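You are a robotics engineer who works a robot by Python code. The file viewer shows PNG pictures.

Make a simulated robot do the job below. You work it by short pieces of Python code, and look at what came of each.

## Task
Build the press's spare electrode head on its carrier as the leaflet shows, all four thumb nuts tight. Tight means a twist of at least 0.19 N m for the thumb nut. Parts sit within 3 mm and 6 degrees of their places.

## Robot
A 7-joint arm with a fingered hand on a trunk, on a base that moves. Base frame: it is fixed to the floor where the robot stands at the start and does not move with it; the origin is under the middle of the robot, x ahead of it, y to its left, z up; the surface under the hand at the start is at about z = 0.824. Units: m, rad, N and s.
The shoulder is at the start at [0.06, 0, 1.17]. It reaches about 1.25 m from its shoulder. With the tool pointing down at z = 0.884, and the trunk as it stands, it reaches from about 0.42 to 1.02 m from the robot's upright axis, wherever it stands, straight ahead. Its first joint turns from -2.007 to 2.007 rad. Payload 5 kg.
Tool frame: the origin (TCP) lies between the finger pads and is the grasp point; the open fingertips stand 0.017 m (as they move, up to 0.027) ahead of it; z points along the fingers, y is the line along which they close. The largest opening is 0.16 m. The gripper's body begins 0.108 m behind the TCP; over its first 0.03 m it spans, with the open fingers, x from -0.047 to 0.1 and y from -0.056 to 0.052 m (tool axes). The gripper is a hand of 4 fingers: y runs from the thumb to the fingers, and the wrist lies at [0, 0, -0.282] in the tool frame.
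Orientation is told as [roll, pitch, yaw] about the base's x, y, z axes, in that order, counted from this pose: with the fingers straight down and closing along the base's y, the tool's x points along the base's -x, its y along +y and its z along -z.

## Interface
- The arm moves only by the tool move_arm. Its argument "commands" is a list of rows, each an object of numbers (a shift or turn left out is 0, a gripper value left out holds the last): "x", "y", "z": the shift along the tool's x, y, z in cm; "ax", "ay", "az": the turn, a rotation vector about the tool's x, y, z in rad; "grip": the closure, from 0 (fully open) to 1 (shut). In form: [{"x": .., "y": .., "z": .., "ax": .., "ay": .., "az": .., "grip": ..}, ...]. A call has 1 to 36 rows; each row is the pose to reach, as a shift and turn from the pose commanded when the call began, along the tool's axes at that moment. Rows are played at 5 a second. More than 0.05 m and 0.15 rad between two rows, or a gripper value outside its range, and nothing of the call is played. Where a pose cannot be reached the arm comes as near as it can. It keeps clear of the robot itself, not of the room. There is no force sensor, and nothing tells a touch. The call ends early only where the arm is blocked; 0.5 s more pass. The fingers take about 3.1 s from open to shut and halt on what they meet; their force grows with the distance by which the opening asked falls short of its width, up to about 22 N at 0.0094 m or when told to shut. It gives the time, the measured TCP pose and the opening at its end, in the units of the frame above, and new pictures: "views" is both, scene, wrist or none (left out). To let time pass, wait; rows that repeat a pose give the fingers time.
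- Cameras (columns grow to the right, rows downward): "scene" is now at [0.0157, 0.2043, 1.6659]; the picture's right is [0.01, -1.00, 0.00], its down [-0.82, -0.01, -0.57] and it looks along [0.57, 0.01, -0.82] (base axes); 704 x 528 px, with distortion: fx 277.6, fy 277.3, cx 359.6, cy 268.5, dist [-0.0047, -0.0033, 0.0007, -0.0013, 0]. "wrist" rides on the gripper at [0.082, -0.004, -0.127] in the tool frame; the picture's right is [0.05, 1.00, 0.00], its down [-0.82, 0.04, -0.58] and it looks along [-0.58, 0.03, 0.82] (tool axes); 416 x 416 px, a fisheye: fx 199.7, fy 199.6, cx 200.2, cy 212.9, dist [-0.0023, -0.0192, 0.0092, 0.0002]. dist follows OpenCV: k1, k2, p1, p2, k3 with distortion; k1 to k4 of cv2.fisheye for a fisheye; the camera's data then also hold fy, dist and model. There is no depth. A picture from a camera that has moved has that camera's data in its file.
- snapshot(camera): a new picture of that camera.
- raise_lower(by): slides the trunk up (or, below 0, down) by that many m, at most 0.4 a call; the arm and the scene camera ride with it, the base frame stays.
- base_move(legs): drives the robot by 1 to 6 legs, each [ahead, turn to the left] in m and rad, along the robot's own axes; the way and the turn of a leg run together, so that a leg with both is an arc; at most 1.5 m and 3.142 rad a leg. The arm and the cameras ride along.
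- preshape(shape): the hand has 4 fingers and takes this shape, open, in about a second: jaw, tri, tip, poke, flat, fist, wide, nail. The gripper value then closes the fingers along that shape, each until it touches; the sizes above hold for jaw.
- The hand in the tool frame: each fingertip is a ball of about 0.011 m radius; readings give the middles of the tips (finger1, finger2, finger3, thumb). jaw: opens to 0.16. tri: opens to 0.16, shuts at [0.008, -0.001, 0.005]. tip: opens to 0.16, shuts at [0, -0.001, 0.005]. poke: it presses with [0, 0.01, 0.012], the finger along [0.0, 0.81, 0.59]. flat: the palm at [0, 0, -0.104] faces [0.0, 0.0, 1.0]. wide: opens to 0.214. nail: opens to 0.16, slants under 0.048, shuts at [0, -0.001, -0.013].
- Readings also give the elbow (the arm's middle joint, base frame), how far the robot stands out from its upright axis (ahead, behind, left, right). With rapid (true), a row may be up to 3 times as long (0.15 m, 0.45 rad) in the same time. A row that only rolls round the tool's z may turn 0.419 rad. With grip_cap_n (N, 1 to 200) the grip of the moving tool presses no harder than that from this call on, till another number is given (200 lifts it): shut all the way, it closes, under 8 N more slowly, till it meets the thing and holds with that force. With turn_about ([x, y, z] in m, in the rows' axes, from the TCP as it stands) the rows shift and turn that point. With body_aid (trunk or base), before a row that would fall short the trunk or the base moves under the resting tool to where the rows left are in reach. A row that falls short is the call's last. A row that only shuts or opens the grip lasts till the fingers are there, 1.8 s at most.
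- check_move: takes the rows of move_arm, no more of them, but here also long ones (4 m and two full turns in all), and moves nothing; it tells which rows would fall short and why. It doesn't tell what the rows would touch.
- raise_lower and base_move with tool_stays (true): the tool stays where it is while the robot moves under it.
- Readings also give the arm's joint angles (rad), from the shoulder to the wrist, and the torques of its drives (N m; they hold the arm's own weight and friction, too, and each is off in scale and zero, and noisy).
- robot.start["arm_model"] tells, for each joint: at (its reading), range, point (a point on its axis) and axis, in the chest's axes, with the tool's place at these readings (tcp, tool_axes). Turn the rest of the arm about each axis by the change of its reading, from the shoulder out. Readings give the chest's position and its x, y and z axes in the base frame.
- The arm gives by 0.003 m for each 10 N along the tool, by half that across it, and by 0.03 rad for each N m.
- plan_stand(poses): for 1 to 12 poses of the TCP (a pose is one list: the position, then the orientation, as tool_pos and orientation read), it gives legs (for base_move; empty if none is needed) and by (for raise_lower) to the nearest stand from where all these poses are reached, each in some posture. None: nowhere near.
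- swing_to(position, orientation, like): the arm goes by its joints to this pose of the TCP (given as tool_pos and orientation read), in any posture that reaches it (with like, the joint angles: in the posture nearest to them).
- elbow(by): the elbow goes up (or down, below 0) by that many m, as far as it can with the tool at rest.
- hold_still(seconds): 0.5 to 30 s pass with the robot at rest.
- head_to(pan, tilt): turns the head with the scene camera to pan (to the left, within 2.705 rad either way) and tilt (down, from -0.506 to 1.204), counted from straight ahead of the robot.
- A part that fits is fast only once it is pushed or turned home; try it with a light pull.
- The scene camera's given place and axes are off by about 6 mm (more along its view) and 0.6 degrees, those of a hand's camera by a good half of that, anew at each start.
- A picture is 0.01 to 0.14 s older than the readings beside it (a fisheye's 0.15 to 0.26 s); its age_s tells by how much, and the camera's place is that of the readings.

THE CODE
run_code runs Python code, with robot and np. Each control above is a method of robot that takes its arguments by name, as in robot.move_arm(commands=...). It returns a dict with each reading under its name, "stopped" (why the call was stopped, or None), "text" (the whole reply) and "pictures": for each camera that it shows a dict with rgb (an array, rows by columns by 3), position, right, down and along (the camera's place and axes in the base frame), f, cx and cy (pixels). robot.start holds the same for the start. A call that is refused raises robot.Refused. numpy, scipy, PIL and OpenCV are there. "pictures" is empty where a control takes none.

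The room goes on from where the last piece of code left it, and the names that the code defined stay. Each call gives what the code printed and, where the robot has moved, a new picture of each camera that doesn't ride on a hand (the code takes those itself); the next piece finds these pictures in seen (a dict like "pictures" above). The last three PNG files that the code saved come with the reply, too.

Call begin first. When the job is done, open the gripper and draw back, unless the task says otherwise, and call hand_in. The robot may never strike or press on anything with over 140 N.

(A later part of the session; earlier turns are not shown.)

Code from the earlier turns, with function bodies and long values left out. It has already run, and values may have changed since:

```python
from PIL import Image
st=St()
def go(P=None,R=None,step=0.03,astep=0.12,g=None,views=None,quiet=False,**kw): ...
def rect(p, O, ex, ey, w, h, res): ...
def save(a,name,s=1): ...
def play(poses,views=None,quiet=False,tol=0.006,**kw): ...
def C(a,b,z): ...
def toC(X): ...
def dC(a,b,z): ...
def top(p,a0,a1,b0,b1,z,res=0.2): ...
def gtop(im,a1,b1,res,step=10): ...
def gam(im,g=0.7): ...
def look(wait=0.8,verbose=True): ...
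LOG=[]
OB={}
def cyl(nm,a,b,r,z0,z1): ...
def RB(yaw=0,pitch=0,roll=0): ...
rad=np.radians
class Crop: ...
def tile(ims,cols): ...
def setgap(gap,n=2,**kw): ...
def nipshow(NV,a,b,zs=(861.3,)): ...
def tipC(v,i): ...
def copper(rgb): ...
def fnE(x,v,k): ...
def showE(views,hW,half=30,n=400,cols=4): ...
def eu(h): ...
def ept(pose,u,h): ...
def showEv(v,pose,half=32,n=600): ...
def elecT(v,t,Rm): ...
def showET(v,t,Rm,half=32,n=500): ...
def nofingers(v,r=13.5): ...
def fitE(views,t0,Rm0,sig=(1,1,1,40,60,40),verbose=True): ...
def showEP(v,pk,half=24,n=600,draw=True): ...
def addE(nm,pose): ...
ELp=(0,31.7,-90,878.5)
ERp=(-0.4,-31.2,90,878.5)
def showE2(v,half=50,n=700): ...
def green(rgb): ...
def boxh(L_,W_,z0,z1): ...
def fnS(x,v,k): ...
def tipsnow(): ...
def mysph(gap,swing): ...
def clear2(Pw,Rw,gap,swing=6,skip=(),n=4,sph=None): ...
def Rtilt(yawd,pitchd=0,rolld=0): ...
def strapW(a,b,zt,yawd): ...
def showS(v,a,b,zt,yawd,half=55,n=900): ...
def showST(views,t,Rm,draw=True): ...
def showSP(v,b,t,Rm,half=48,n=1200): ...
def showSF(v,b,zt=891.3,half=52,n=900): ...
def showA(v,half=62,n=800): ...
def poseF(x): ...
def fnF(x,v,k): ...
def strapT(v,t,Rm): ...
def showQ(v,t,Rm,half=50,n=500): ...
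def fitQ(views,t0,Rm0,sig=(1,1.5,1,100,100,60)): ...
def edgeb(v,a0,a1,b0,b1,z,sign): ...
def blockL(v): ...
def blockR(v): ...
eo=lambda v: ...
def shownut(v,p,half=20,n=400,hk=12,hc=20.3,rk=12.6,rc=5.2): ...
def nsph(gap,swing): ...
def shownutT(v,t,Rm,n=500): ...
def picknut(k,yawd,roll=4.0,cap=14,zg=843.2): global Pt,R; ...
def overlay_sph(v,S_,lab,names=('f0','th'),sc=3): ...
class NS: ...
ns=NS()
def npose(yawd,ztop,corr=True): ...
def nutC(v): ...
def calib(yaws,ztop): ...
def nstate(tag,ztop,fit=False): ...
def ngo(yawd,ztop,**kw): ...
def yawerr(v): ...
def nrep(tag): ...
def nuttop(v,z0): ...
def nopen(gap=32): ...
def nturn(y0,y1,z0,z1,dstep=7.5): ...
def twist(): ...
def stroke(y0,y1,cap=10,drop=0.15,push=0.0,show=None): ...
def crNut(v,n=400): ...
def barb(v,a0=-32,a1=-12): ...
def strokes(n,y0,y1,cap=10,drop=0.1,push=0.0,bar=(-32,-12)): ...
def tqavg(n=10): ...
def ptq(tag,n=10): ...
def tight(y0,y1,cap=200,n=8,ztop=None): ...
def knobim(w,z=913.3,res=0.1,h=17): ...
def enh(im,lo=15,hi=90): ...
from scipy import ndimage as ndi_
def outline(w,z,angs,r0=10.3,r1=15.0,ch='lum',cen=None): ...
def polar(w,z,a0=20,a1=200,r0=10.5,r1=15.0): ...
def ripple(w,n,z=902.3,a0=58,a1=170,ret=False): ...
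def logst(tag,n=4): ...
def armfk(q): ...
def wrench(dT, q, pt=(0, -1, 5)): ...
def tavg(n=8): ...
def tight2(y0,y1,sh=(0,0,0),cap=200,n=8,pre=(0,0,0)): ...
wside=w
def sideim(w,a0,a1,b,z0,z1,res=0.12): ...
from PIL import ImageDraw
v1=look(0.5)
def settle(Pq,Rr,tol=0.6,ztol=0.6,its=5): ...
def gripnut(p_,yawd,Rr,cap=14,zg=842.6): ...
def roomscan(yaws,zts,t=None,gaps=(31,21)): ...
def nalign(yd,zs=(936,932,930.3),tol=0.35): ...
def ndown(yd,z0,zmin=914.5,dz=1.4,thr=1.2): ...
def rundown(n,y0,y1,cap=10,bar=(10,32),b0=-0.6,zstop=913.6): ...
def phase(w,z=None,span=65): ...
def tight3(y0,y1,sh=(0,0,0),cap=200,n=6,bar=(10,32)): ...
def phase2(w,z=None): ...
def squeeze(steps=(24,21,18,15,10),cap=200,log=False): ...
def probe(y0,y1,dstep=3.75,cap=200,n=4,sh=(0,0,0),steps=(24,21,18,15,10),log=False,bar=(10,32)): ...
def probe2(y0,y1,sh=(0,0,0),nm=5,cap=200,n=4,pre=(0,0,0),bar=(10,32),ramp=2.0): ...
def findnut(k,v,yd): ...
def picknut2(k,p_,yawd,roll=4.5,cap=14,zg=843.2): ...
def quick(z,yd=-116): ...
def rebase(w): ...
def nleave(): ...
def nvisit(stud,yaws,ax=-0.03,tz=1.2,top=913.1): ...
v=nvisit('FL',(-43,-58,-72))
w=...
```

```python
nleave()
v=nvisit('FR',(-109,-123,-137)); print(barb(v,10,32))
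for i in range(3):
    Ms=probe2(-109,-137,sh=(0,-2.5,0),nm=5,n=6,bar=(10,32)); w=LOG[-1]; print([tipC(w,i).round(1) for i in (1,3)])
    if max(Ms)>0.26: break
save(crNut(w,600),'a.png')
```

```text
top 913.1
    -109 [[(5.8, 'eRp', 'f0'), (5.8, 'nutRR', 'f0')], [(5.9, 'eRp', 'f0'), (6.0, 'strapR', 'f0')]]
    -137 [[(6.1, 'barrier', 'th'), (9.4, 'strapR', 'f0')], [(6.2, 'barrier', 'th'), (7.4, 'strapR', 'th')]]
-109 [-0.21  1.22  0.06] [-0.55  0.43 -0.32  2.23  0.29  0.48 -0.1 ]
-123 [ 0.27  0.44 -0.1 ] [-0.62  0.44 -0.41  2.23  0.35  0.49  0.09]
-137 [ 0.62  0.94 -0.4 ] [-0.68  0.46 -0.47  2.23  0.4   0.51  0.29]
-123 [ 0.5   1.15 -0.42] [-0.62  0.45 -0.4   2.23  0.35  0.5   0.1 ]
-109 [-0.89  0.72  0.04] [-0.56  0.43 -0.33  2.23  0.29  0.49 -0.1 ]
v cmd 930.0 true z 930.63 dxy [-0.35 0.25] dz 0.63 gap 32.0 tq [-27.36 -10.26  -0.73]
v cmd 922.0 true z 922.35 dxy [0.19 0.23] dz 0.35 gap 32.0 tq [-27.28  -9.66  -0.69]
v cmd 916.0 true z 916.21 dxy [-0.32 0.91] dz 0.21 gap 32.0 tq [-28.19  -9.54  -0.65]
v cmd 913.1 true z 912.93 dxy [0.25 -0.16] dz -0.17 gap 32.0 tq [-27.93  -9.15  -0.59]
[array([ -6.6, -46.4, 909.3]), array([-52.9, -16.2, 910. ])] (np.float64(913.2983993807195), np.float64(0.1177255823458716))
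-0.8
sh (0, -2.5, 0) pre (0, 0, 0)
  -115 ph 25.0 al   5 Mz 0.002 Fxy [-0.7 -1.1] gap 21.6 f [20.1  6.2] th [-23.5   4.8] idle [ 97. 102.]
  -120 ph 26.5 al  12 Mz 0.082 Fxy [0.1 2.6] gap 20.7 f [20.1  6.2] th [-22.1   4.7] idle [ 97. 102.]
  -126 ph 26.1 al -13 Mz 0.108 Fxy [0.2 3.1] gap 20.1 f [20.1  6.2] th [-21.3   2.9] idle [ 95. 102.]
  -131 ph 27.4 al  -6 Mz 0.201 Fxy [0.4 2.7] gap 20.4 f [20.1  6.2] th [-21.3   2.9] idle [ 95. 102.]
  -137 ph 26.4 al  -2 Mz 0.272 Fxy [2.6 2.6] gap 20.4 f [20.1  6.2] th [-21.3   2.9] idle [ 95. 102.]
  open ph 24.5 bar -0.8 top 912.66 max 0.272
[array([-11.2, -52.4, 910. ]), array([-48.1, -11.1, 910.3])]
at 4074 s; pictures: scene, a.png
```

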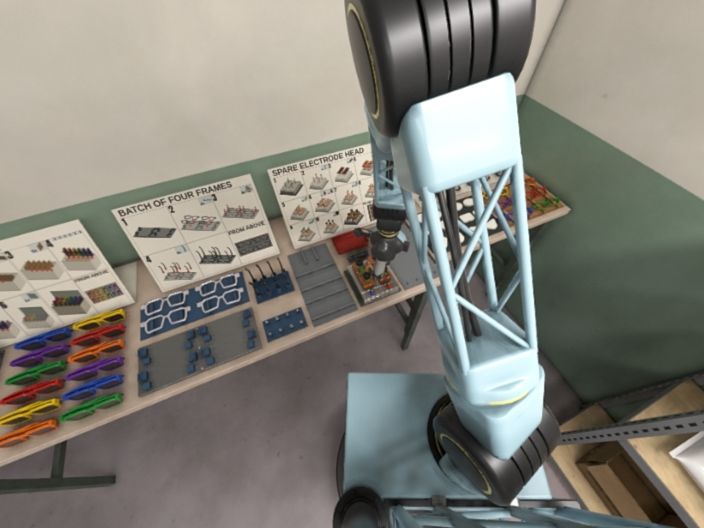

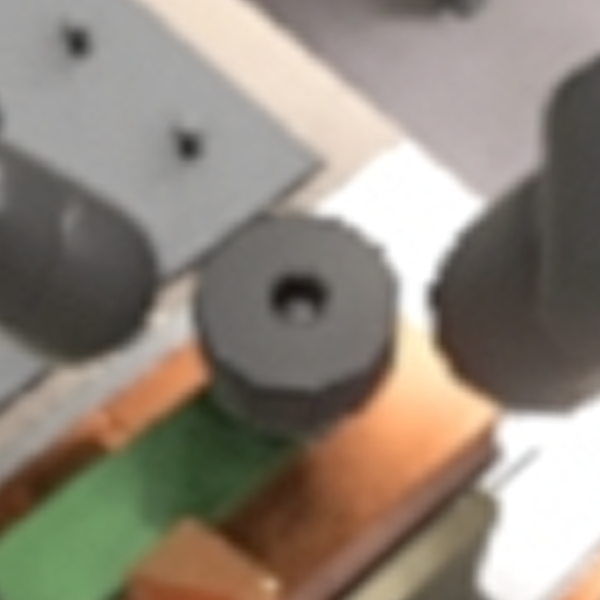

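```python
nleave()
v=nvisit('RL',(-118,-132,-147),ax=-0.08,tz=1.6); print(barb(v,10,32))
for i in range(3):
    Ms=probe2(-118,-147,sh=(0,-2.5,0),nm=5,n=6,bar=(10,32)); w=LOG[-1]; print([tipC(w,i).round(1) for i in (1,3)])
    if max(Ms)>0.26: break
save(crNut(w,600),'a.png')
```

```text
top 913.1
    -118 [[(4.6, 'lugL', 'f0'), (4.6, 'strapL', 'th')], [(2.3, 'lugL', 'f0'), (4.6, 'strapL', 'th')]]
    -147 [[(5.1, 'barrier', 'f0'), (9.3, 'strapL', 'th')], [(5.9, 'barrier', 'f0'), (7.2, 'strapL', 'th')]]
-118 [-0.07  1.01 -0.82] [-0.74  0.5  -0.39  2.13  0.33  0.5   0.18]
-132 [ 0.8   0.46 -0.11] [-0.81  0.52 -0.46  2.12  0.37  0.52  0.39]
-147 [ 0.81 -0.28  0.02] [-0.88  0.54 -0.55  2.11  0.41  0.55  0.62]
-132 [ 0.42 -0.21  0.27] [-0.81  0.52 -0.46  2.12  0.36  0.52  0.4 ]
-118 [0.31 0.85 0.29] [-0.74  0.5  -0.39  2.13  0.33  0.5   0.17]
v cmd 930.0 true z 930.11 dxy [-1.38 -0.54] dz 0.11 gap 32.6 tq [-29.99 -10.34  -0.68]
v cmd 922.0 true z 922.95 dxy [-0.48 0.21] dz 0.95 gap 32.6 tq [-29.88 -10.36  -0.62]
v cmd 916.0 true z 916.62 dxy [0.22 -0.19] dz 0.62 gap 32.6 tq [-30.77 -10.44  -0.58]
v cmd 913.1 true z 913.20 dxy [-0.23 0.09] dz 0.10 gap 32.6 tq [-30.59  -9.71  -0.65]
[array([ 50.3,  12.6, 910.5]), array([  9.9,  50.3, 908.1])] (np.float64(913.6086949460874), np.float64(0.4857551561282168))
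-0.6
sh (0, -2.5, 0) pre (0, 0, 0)
  -124 ph  8.5 al  -3 Mz 0.071 Fxy [-1.2  2. ] gap 20.4 f [19.4  5.9] th [-23.5   2.7] idle [102.  99.]
  -130 ph 12.0 al   7 Mz 0.167 Fxy [-1.8  3.7] gap 19.8 f [19.4  5.9] th [-21.6   3.3] idle [95. 95.]
  -135 ph  6.2 al   7 Mz 0.314 Fxy [-0.4  6.4] gap 19.6 f [19.4  5.9] th [-21.6   3.3] idle [95. 95.]
  -141 ph  6.0 al  12 Mz 0.353 Fxy [1.5 5.4] gap 20.4 f [19.4  5.9] th [-21.6   3.3] idle [95. 95.]
  -147 ph  0.0 al  12 Mz 0.362 Fxy [1.8 5.1] gap 20.0 f [19.4  5.9] th [-21.6   3.3] idle [95. 95.]
  open ph 1.6 bar -1.0 top 913.42 max 0.362
[array([ 47.4,   8.1, 911. ]), array([ 16.9,  54.7, 909. ])]
at 4124 s; pictures: scene, a.png
```

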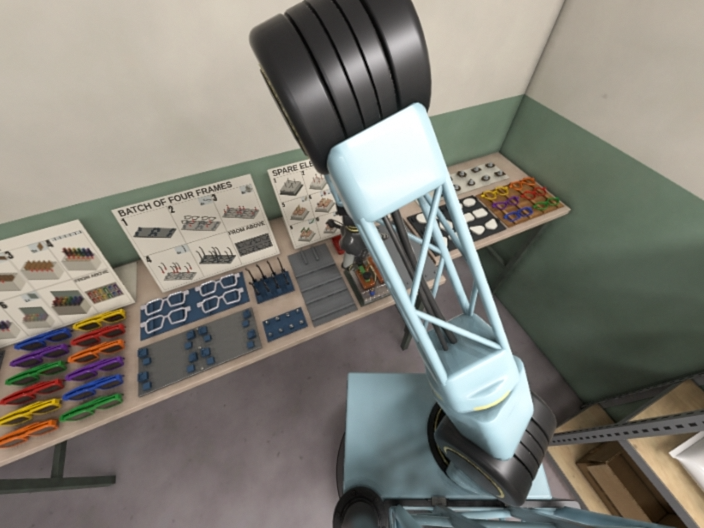

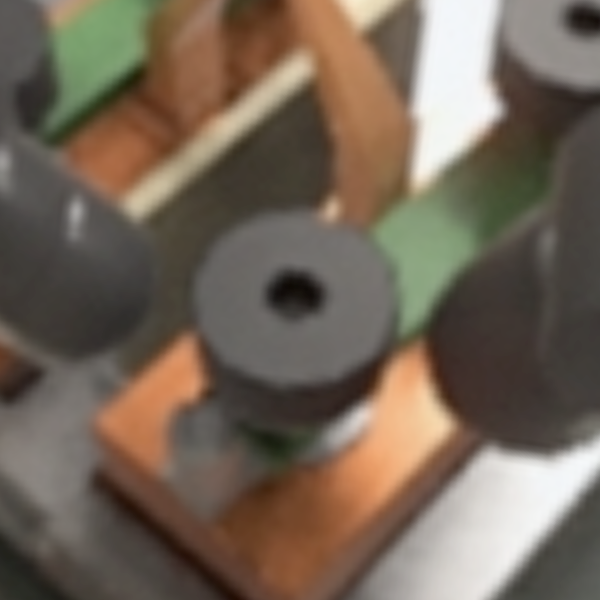

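```python
nleave(); setgap(110,4,grip_cap_n=200)
FV=[]
go(C(0,-30,1000),RB(rad(-90),0),quiet=True); FV.append(look())
go(C(40,0,1000),RB(rad(0),0),quiet=True); FV.append(look())
go(C(-40,0,1000),RB(rad(-90),0),quiet=True); go(C(-40,0,1000),RB(rad(-180),0),quiet=True); FV.append(look())
save(np.hstack([Crop(w,C(-10,0,885),95,620).im for w in FV]),'a.png')
save(np.hstack([gtop(gam(top(w,-95,70,-65,65,898.3,0.22),0.85),70,65,0.22,10) for w in FV]),'b.png')
print([(barb(w,10,32),barb(w,-32,-12)) for w in FV])
```

```text
gap 0.1051 [[0.031, 0.1228, -0.0118], [0.0, 0.064, 0.0057], [-0.0296, 0.1255, -0.0151], [0.0007, -0.0676, 0.0041]]
loc n=11/268 TCP [ -0.31 -29.19 999.98] sd [0.15 0.14 0.16] -cmd [-0.31  0.81 -0.02] rot-cmd [ 6.9  1.  -6.6]
loc n=20/315 TCP [ 38.55   0.82 999.5 ] sd [0.15 0.12 0.13] -cmd [-1.45  0.82 -0.5 ] rot-cmd [ 6.3  3.7 -5.3]
loc n=1/290 TCP [ -39.45   -0.84 1000.39] sd [0.2  0.16 0.17] -cmd [ 0.55 -0.84  0.39] rot-cmd [ 9.1  1.  -4. ]
[(-0.7, -0.8), (-0.4, -0.6), (-0.7, -0.3)]
at 4147 s; pictures: scene, a.png, b.png
```

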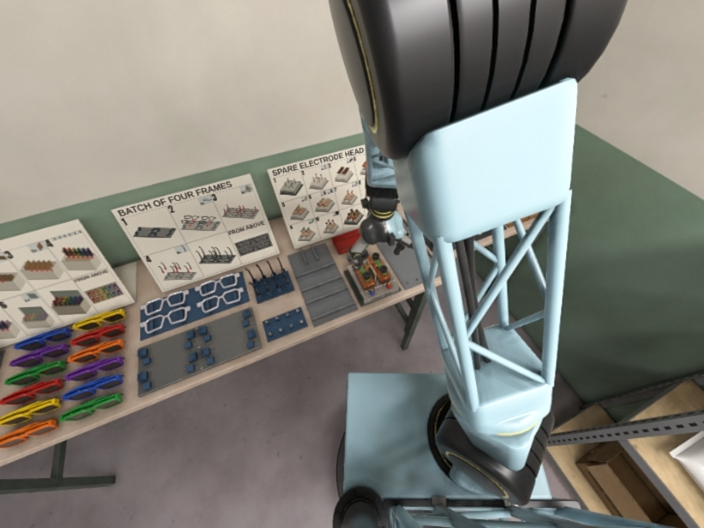

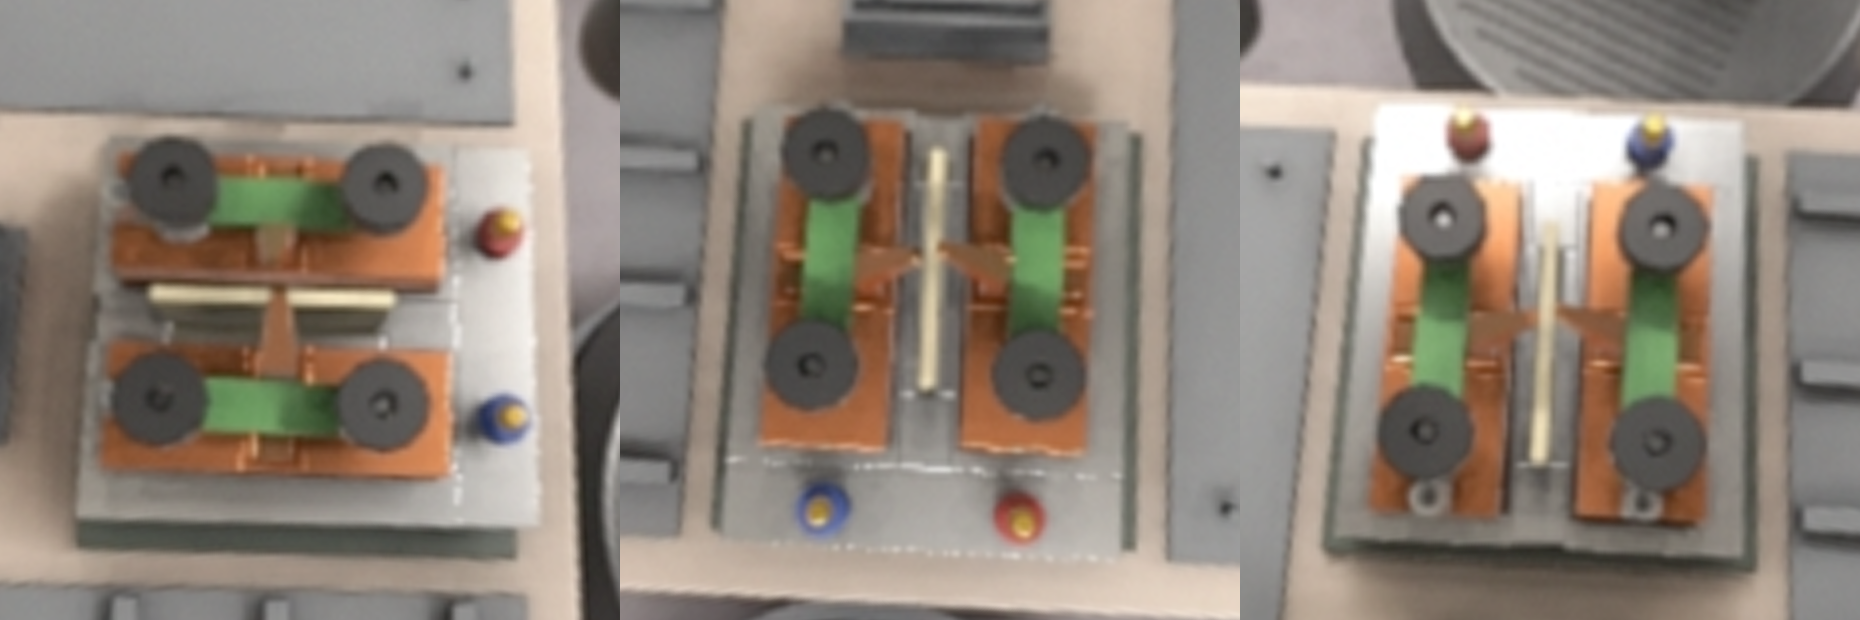

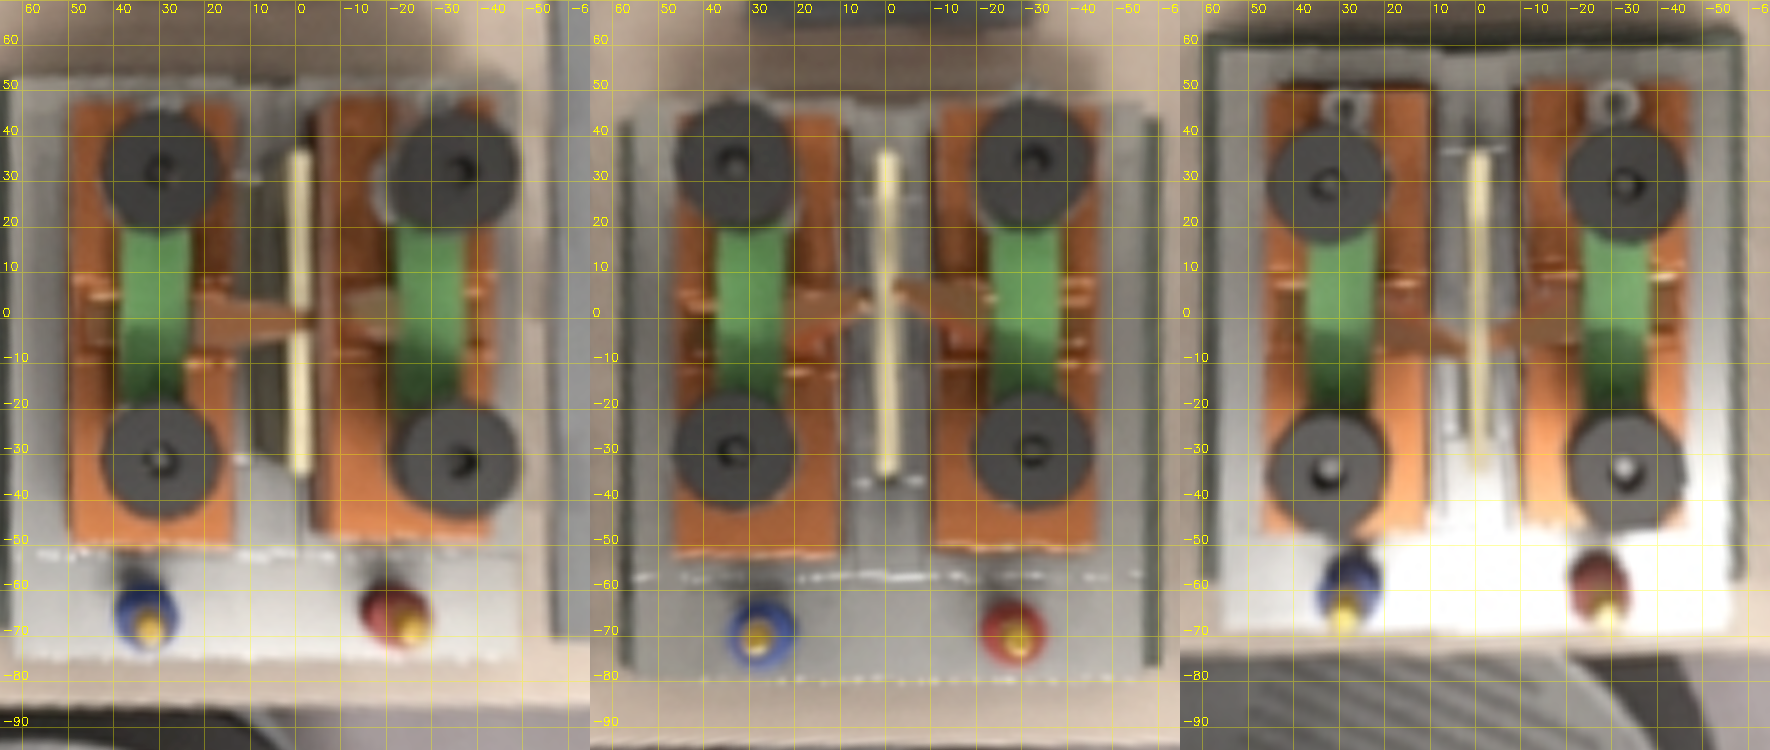

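```python
Rr=Rtilt(-180,-35,0)
LV=[]
for bb in (28,-28):
    Pq=C(-70,bb,955); print(toC(Pq+Rr@np.array([0.082,-0.004,-0.127])).round(0),clear2(Pq,Rr,105,swing=0,n=3))
assert clear2(C(-70,28,955),Rr,105,swing=0,n=1)[0][0]>12
go(C(-70,28,1000),Rr,quiet=True)
for bb in (28,-28):
    go(C(-70,bb,955),Rr,step=0.015,quiet=True); LV.append(look())
def lugim(w,sgn,z=898.3): return gtop(gam(top(w,18,60,sgn*31-20,sgn*31+20,z,0.09),0.75),60,sgn*31+20,0.09,5)
save(tile([lugim(LV[0],1),lugim(LV[0],1,886.3),lugim(LV[1],1),lugim(LV[1],-1),lugim(LV[1],-1,886.3),lugim(LV[0],-1)],3),'a.png')
save(np.hstack([Crop(w,C(30,0,890),75,800).im for w in LV]),'b.png')
```

```text
[  70.   32. 1012.] [(36.9, 'nutFR', 'f0'), (47.5, 'studFR', 'f0'), (55.4, 'redt', 'f0')]
[  70.  -24. 1012.] [(35.5, 'nutFL', 'th'), (45.9, 'studFL', 'th'), (54.6, 'strapL', 'th')]
loc n=0/167 TCP [-70.65  28.83 954.13] sd [0.25 0.11 0.15] -cmd [-0.65  0.83 -0.87] rot-cmd [ 4.7  4.3 -8.3]
loc n=0/160 TCP [-71.13 -28.1  954.48] sd [0.26 0.11 0.18] -cmd [-1.13 -0.1  -0.52] rot-cmd [ 4.8  4.1 -8.5]
at 4152 s; pictures: scene, a.png, b.png
```

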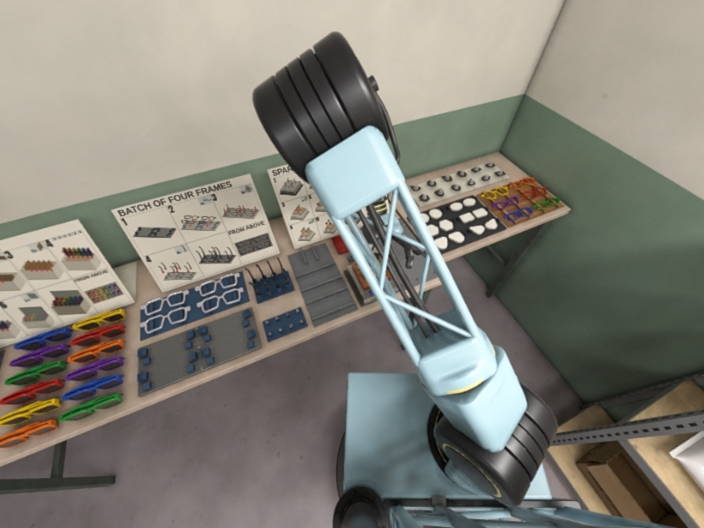

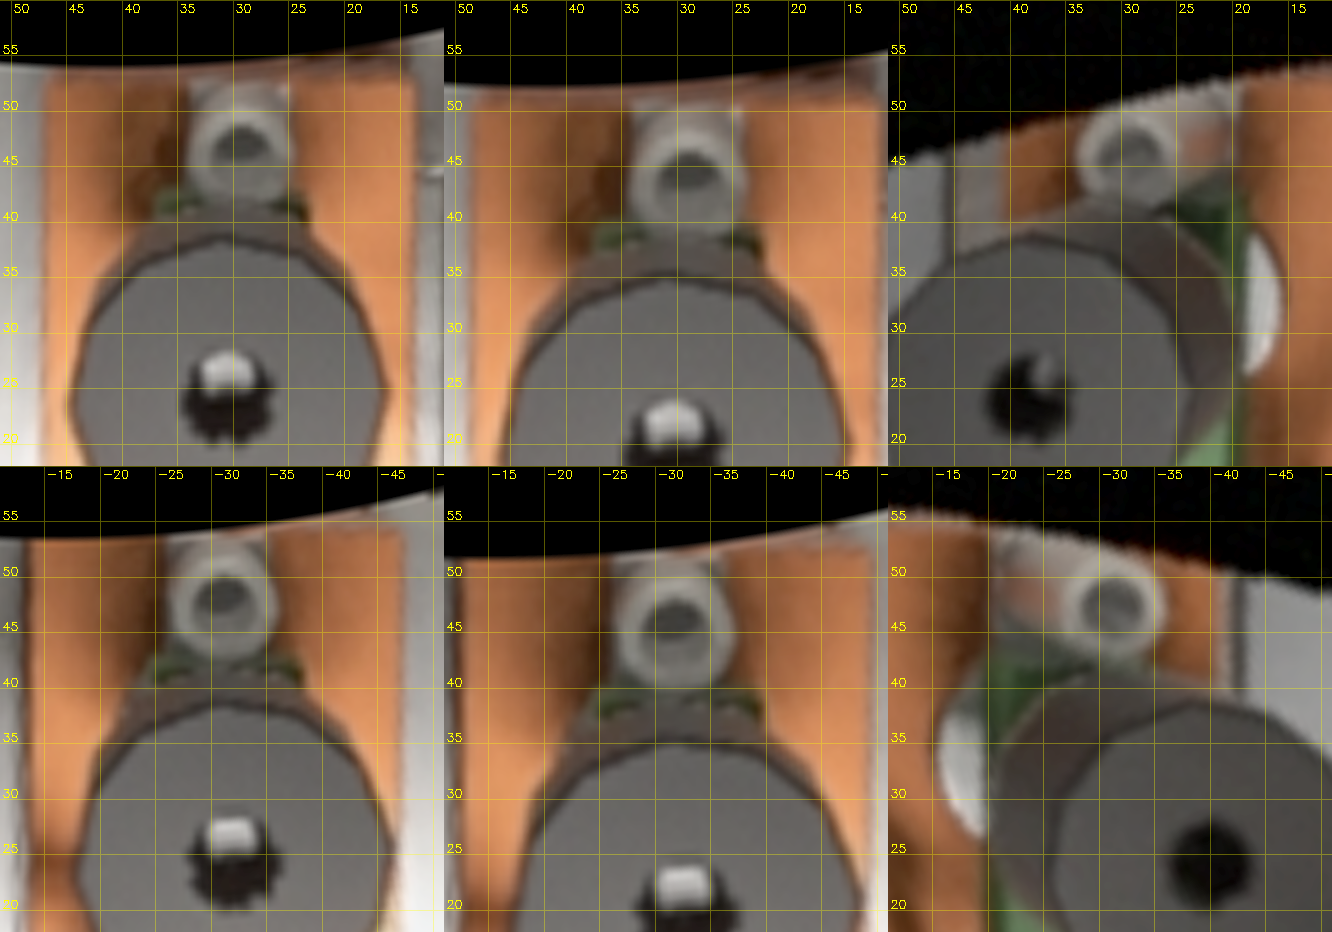

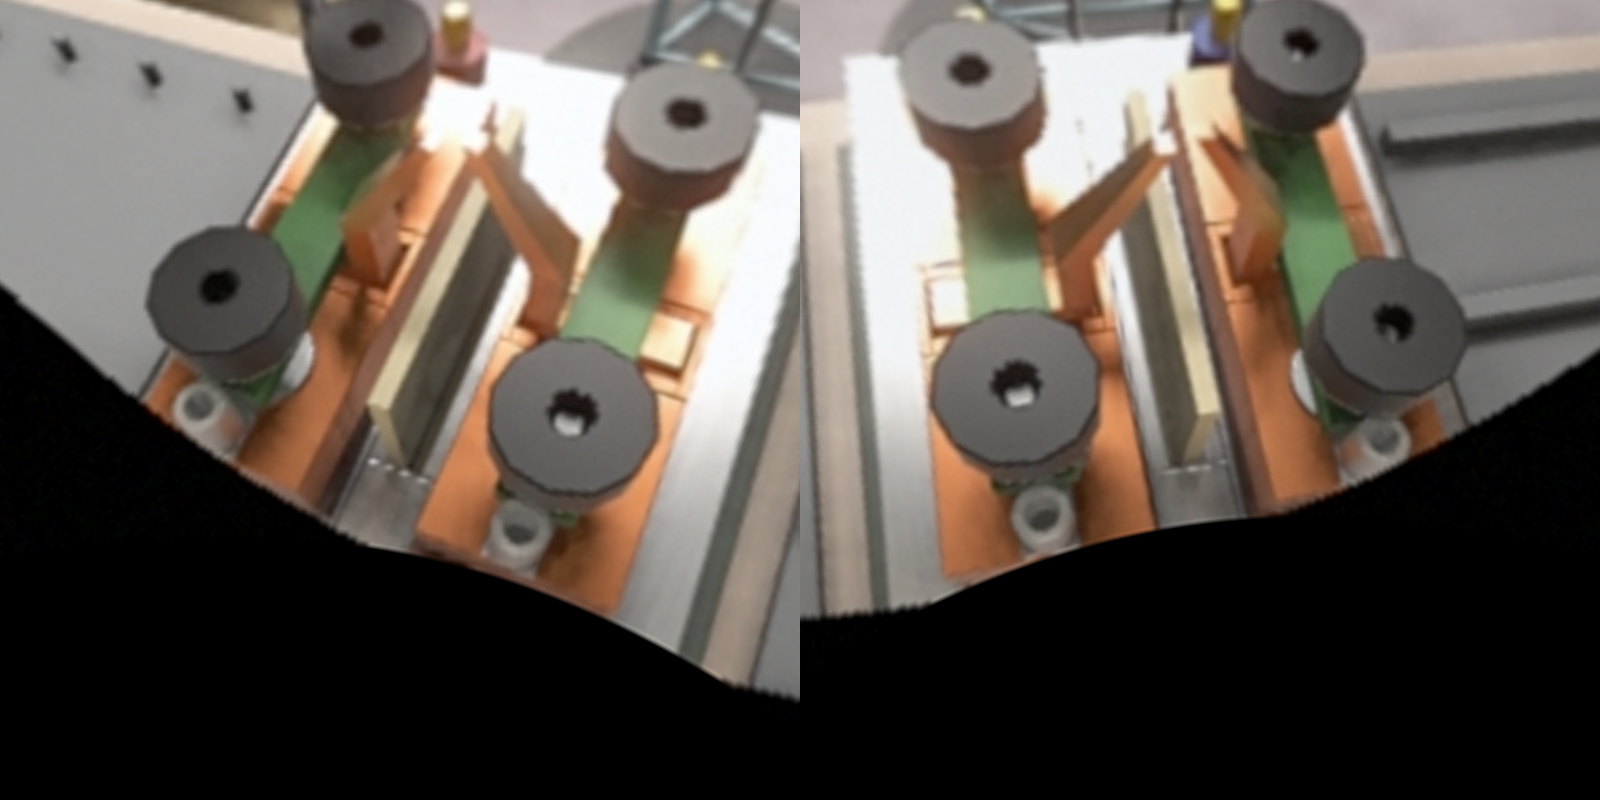

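```python
def lugov(w,sgn,z,circs,h=20,ac=36,res=0.1,g=0.7):
    im=Image.fromarray(gtop(gam(top(w,ac-h,ac+h,sgn*31-h,sgn*31+h,z,res),g),ac+h,sgn*31+h,res,5)); d=ImageDraw.Draw(im)
    for (a_,b_,r_) in circs:
        x=(sgn*31+h-b_)/res; y=(ac+h-a_)/res; d.ellipse([x-r_/res,y-r_/res,x+r_/res,y+r_/res],outline='cyan')
    return np.array(im)
cams=[(i,toC(w['position']).round(0),w.get('t')) for i,w in enumerate(LOG)]
print(len(LOG)); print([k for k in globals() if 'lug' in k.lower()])
iside=[i for i,w in enumerate(LOG) if w is wside][0]; ibar=[i for i,w in enumerate(LOG) if w is v1][0]; print(iside,ibar)
wRL=[w for w in LOG[-30:] if abs(toC(w['Pt'])[0]-30)<5 and abs(toC(w['Pt'])[1]-31)<5 and toC(w['Pt'])[2]<920 and w['gap']>28]
wRR=[w for w in LOG[-120:] if abs(toC(w['Pt'])[0]-30)<5 and abs(toC(w['Pt'])[1]+31)<5 and toC(w['Pt'])[2]<920 and w['gap']>28]
print(len(wRL),len(wRR))
ws_=[v1,LOG[ibar+8],wRL[-1],LV[1]]
save(tile([lugov(w,1,886.3,[(30,30.8,10.5)]) for w in ws_]+[lugov(w,1,898.3,[(46.3,29.2,5),(46.3,29.2,3)]) for w in ws_],4),'a.png')
```

```text
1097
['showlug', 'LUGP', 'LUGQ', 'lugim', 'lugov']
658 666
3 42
at 4152 s; pictures: a.png
```

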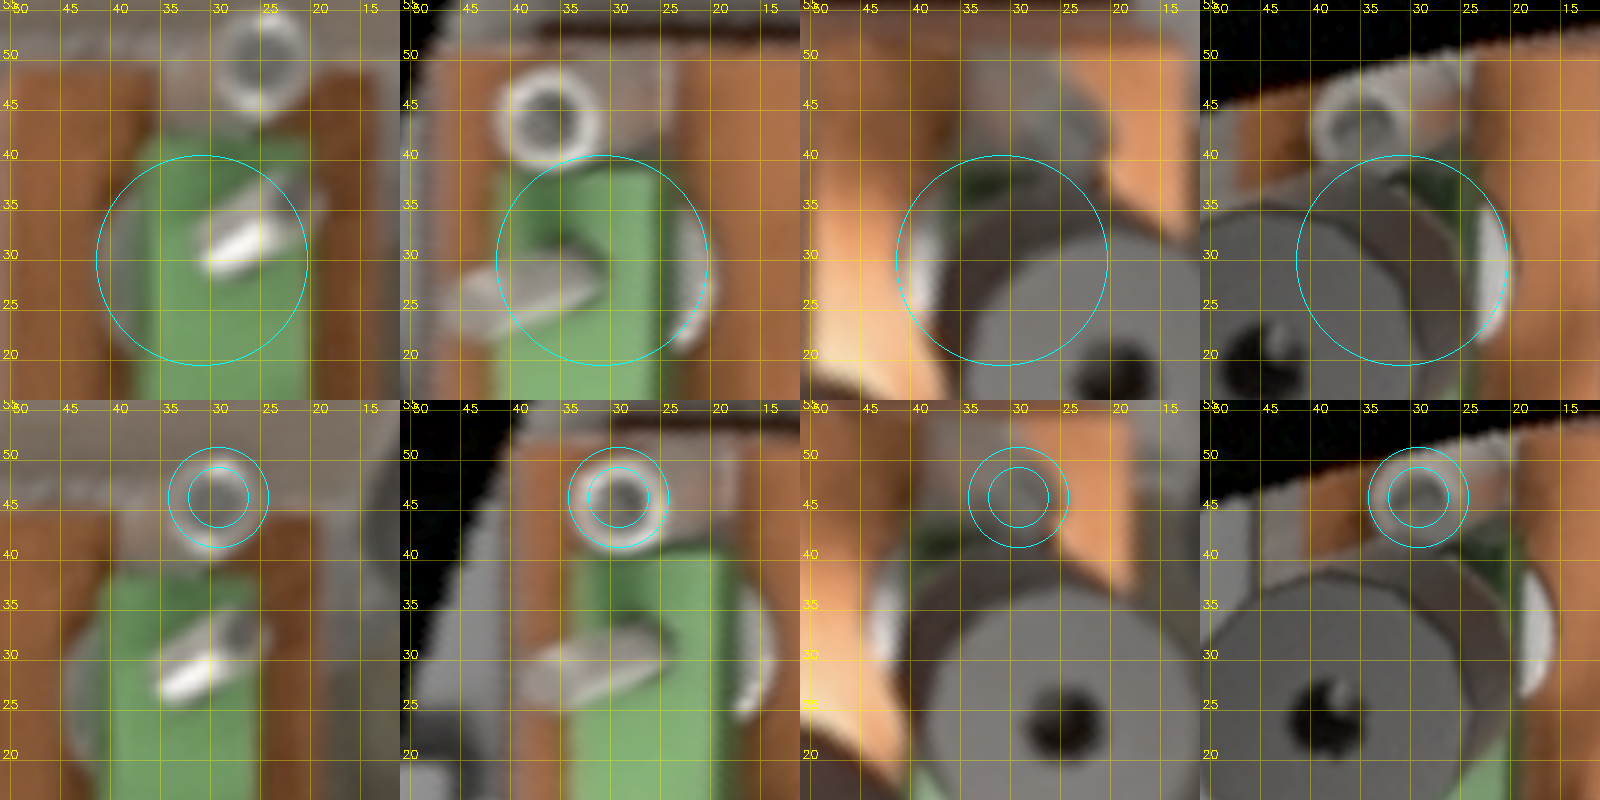

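```python
sel=[w for w in LOG[ibar+10:] if np.linalg.norm(toC(w['position'])[:2]-[31,25])<9 and toC(w['position'])[2]<1055]
pre=[w for w in sel if any(w is x for x in LOG[:900])]; idx=[i for i,w in enumerate(LOG) if any(w is x for x in sel)]; print(len(sel),idx)
def avgim(ws_,z,sgn=1,h=20,ac=36,res=0.06): return np.mean([top(w,ac-h,ac+h,sgn*31-h,sgn*31+h,z,res).astype(float) for w in ws_],0)
def ov(im,circs,sgn=1,h=20,ac=36,res=0.06,g=0.8):
    im=Image.fromarray(gtop(gam(np.clip(im,0,255).astype(np.uint8),g),ac+h,sgn*31+h,res,5)); d=ImageDraw.Draw(im)
    for (a_,b_,r_) in circs:
        x=(sgn*31+h-b_)/res; y=(ac+h-a_)/res; d.ellipse([x-r_/res,y-r_/res,x+r_/res,y+r_/res],outline='cyan')
    return np.array(im)
early=[LOG[i] for i in idx if i<800]; late=[LOG[i] for i in idx if i>1000]; print(len(early),len(late),np.mean([toC(w['position']) for w in early],0))
A1,A2=avgim(early,886.3),avgim(early,898.3); A3=avgim(late,898.3)
save(np.hstack([ov(A1,[(30,30.8,10.42)]),ov(A2,[(46.3,29.3,4.85),(46.3,29.3,2.6)]),ov(A3,[(46.3,29.3,4.85),(46.3,29.3,2.6)])]),'a.png')
```

```text
36 [718, 719, 720, 721, 722, 723, 724, 725, 726, 727, 728, 729, 730, 731, 732, 733, 734, 735, 736, 737, 738, 739, 740, 741, 742, 743, 744, 751, 796, 797, 802, 803, 809, 814, 815, 1075]
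30 1 [  25.2939   28.4949 1050.18  ]
at 4152 s; pictures: a.png
```

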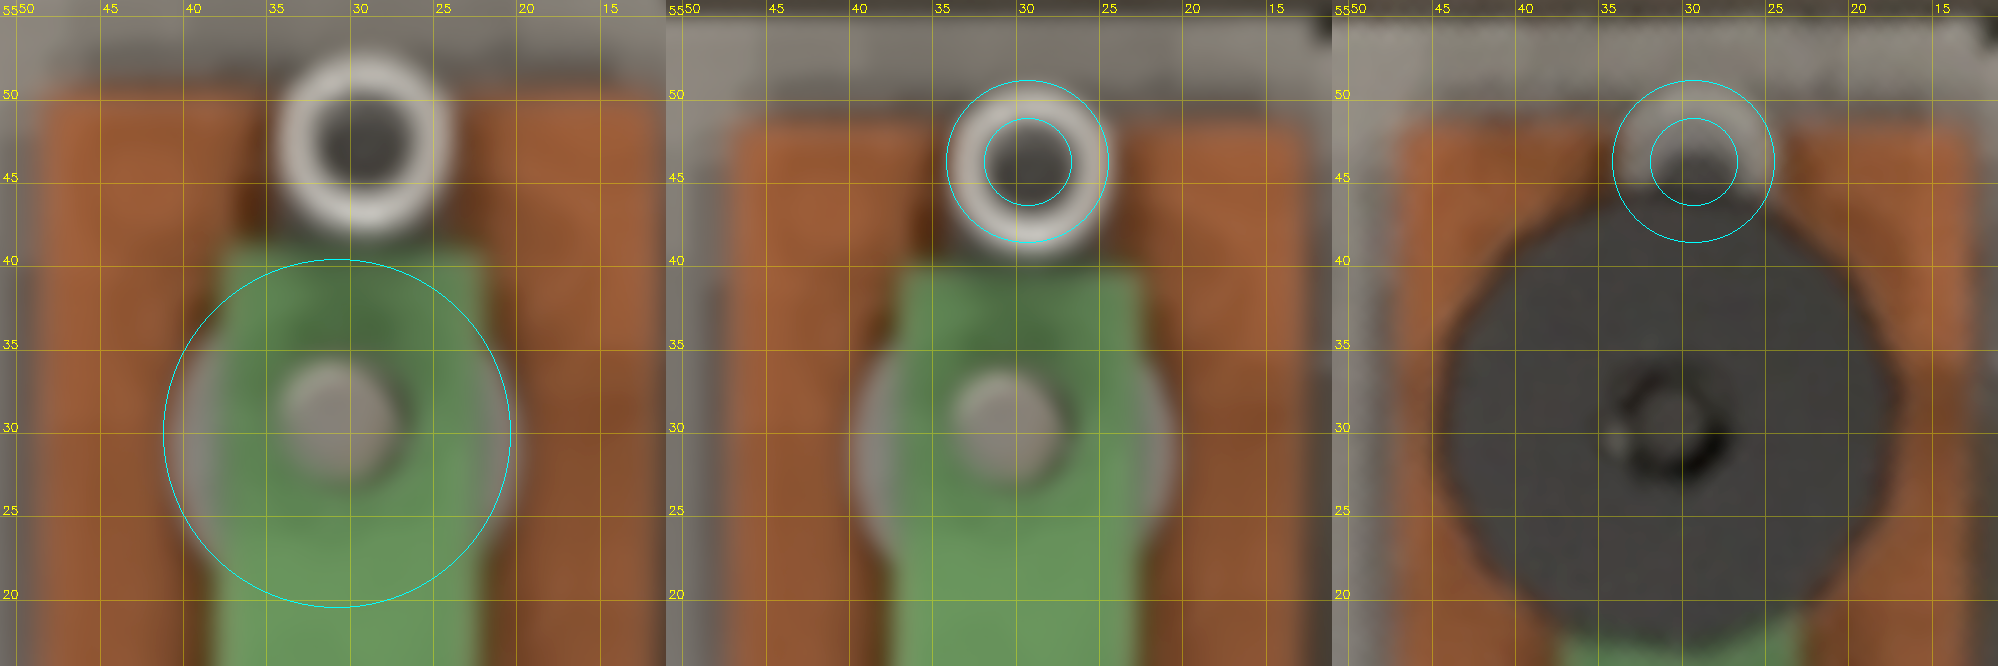

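```python
def edges_circle(im,c0,r0,angs,fn,sgn=1,h=20,ac=36,res=0.06,span=1.8,sign=-1):
    L=fn(im); pts=[]
    rs=np.arange(r0-span,r0+span,0.03)
    for t_ in rad(np.array(angs,float)):
        a_=c0[0]+rs*np.cos(t_); b_=c0[1]+rs*np.sin(t_)
        pr=ndi_.map_coordinates(L,[(ac+h-a_)/res-0.5,(sgn*31+h-b_)/res-0.5],order=1); g_=sign*np.gradient(ndi_.gaussian_filter1d(pr,6))
        wv=np.clip(g_-0.6*g_.max(),0,None); r_=(wv@rs)/wv.sum(); pts.append((c0[0]+r_*np.cos(t_),c0[1]+r_*np.sin(t_)))
    P_=np.array(pts); x=np.linalg.lstsq(np.c_[2*P_,np.ones(len(P_))],(P_**2).sum(1),rcond=None)[0]
    return x[:2].round(2),round(float(np.sqrt(x[2]+x[:2]@x[:2])),2)
blue=lambda im: im[...,2]
ring=edges_circle(A1,(29.3,30.4),10.4,list(range(68,116,3))+list(range(-116,-68,3)),blue)
barO=edges_circle(A2,(45.9,29.1),4.85,list(range(50,310,6)),blue); barI=edges_circle(A2,(45.9,29.1),2.6,range(0,360,8),blue,span=1.2,sign=1)
print('ring',ring,'barrel',barO,barI,'angle %.1f'%np.degrees(np.arctan2(barI[0][1]-ring[0][1],16.7)))
for w,nm in ((LV[0],'LV0'),(FV[2],'FV2'),(late[0],'late')):
    im=avgim([w],898.3); print(nm,edges_circle(im,(46,29.2),4.85,list(range(55,125,5))+list(range(-125,-55,5)),blue))
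print('R lug',[edges_circle(avgim([w],898.3,-1),(47.2,-30.2),4.85,list(range(55,125,5))+list(range(-125,-55,5)),blue,sgn=-1) for w in (LV[1],FV[2])])
print(blockL(FV[1]),blockR(FV[1]))
save(np.hstack([showE2(FV[0],50,600),showE2(FV[1],50,600),showE2(LV[0],50,600)]),'a.png')
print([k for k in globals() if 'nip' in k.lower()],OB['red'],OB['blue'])
```

```text
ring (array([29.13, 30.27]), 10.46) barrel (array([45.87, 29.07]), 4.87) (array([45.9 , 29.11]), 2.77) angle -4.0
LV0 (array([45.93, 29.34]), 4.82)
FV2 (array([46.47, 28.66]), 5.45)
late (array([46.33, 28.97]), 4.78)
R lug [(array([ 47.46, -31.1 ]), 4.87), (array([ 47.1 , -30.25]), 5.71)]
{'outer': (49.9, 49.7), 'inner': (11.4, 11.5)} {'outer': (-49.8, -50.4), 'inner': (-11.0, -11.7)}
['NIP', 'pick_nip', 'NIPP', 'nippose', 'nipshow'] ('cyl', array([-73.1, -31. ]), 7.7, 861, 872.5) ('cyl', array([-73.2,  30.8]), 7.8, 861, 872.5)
at 4152 s; pictures: a.png
```

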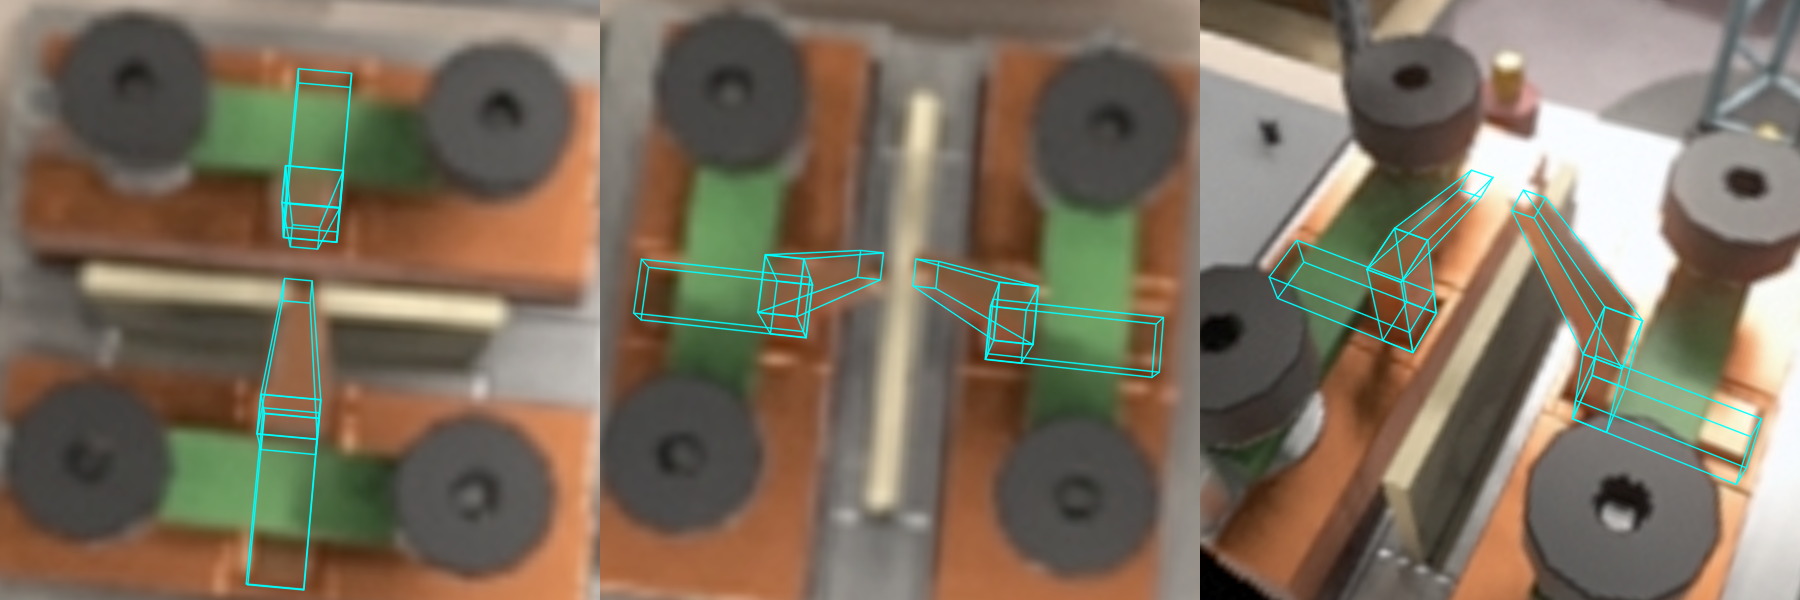

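```python
print(ELp,ERp)
def eim(w,z,b0,b1): return gtop(gam(top(w,-12,12,b0,b1,z,0.07),0.8),12,b1,0.07,2)
save(np.vstack([np.hstack([eim(FV[0],927,-12,12),eim(FV[0],902,10,34),eim(FV[0],886.3,30,54),eim(FV[0],902,-34,-10),eim(FV[0],886.3,-54,-30)]),
                np.hstack([eim(FV[1],927,-12,12),eim(FV[1],902,10,34),eim(FV[1],886.3,30,54),eim(FV[1],902,-34,-10),eim(FV[1],886.3,-54,-30)])]),'a.png')
save(np.vstack([nipshow([FV[0],FV[2],LV[0]],-73.1,-31.0),nipshow([FV[0],FV[2],LV[1]],-73.2,30.8)]),'b.png',0.8)
```

```text
(0, 31.7, -90, 878.5) (-0.4, -31.2, 90, 878.5)
at 4152 s; pictures: a.png, b.png
```

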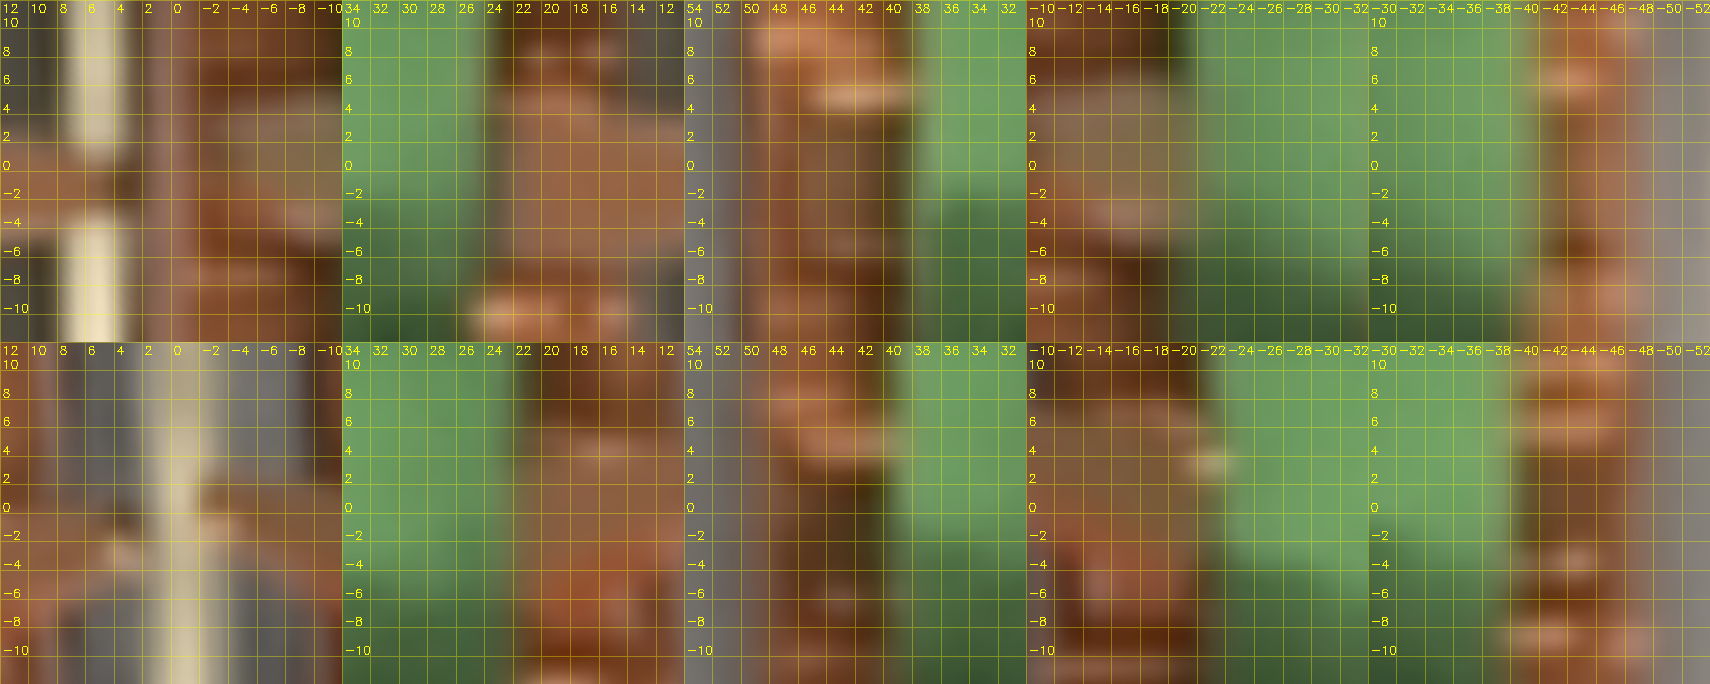

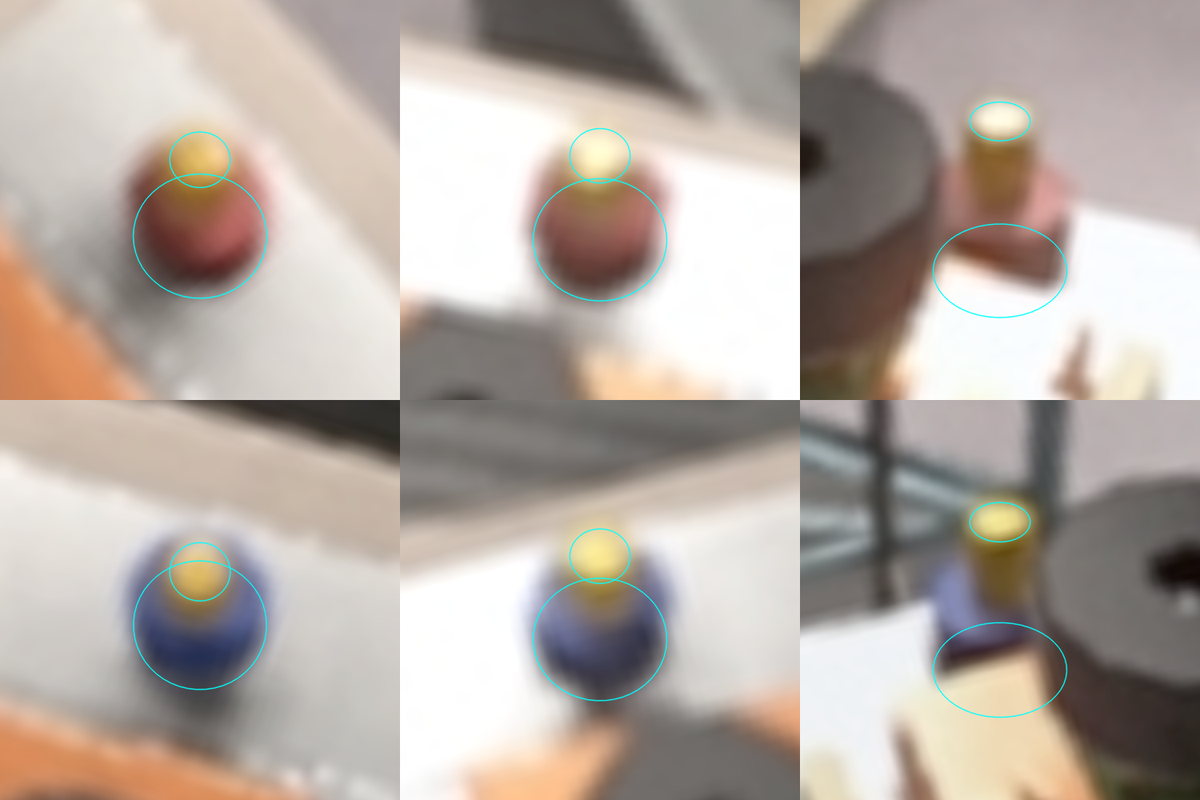

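```python
go(C(-70,-28,1020),st.R,step=0.02,quiet=True)
go(C(-40,0,1040),RB(rad(-90),0),quiet=True); go(C(0,0,1040),RB(rad(0),0),quiet=True)
play([(st.P,st.R,0.0)]*4,grip_cap_n=200,quiet=True)
go(C(90,0,1030),RB(0,rad(-25)),quiet=True); w=look(1.0,verbose=False)
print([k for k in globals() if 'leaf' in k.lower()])
pl=OB['leaflet']; n_=pl[2]; u_=np.array([n_[2],0,-n_[0]]); c_=pl[1]
O=C(*(c_+np.array([0,170,0])+u_*135)); im=rect(w,O,dC(0,-1000,0),-dC(*(u_*1000)),0.34,0.27,0.00025)
save(im,'a.png'); save(w['rgb'],'b.png',2.2); print(barb(w,10,32),barb(w,-32,-12))
```

```text
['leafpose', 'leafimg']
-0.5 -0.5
at 4164 s; pictures: scene, a.png, b.png
```

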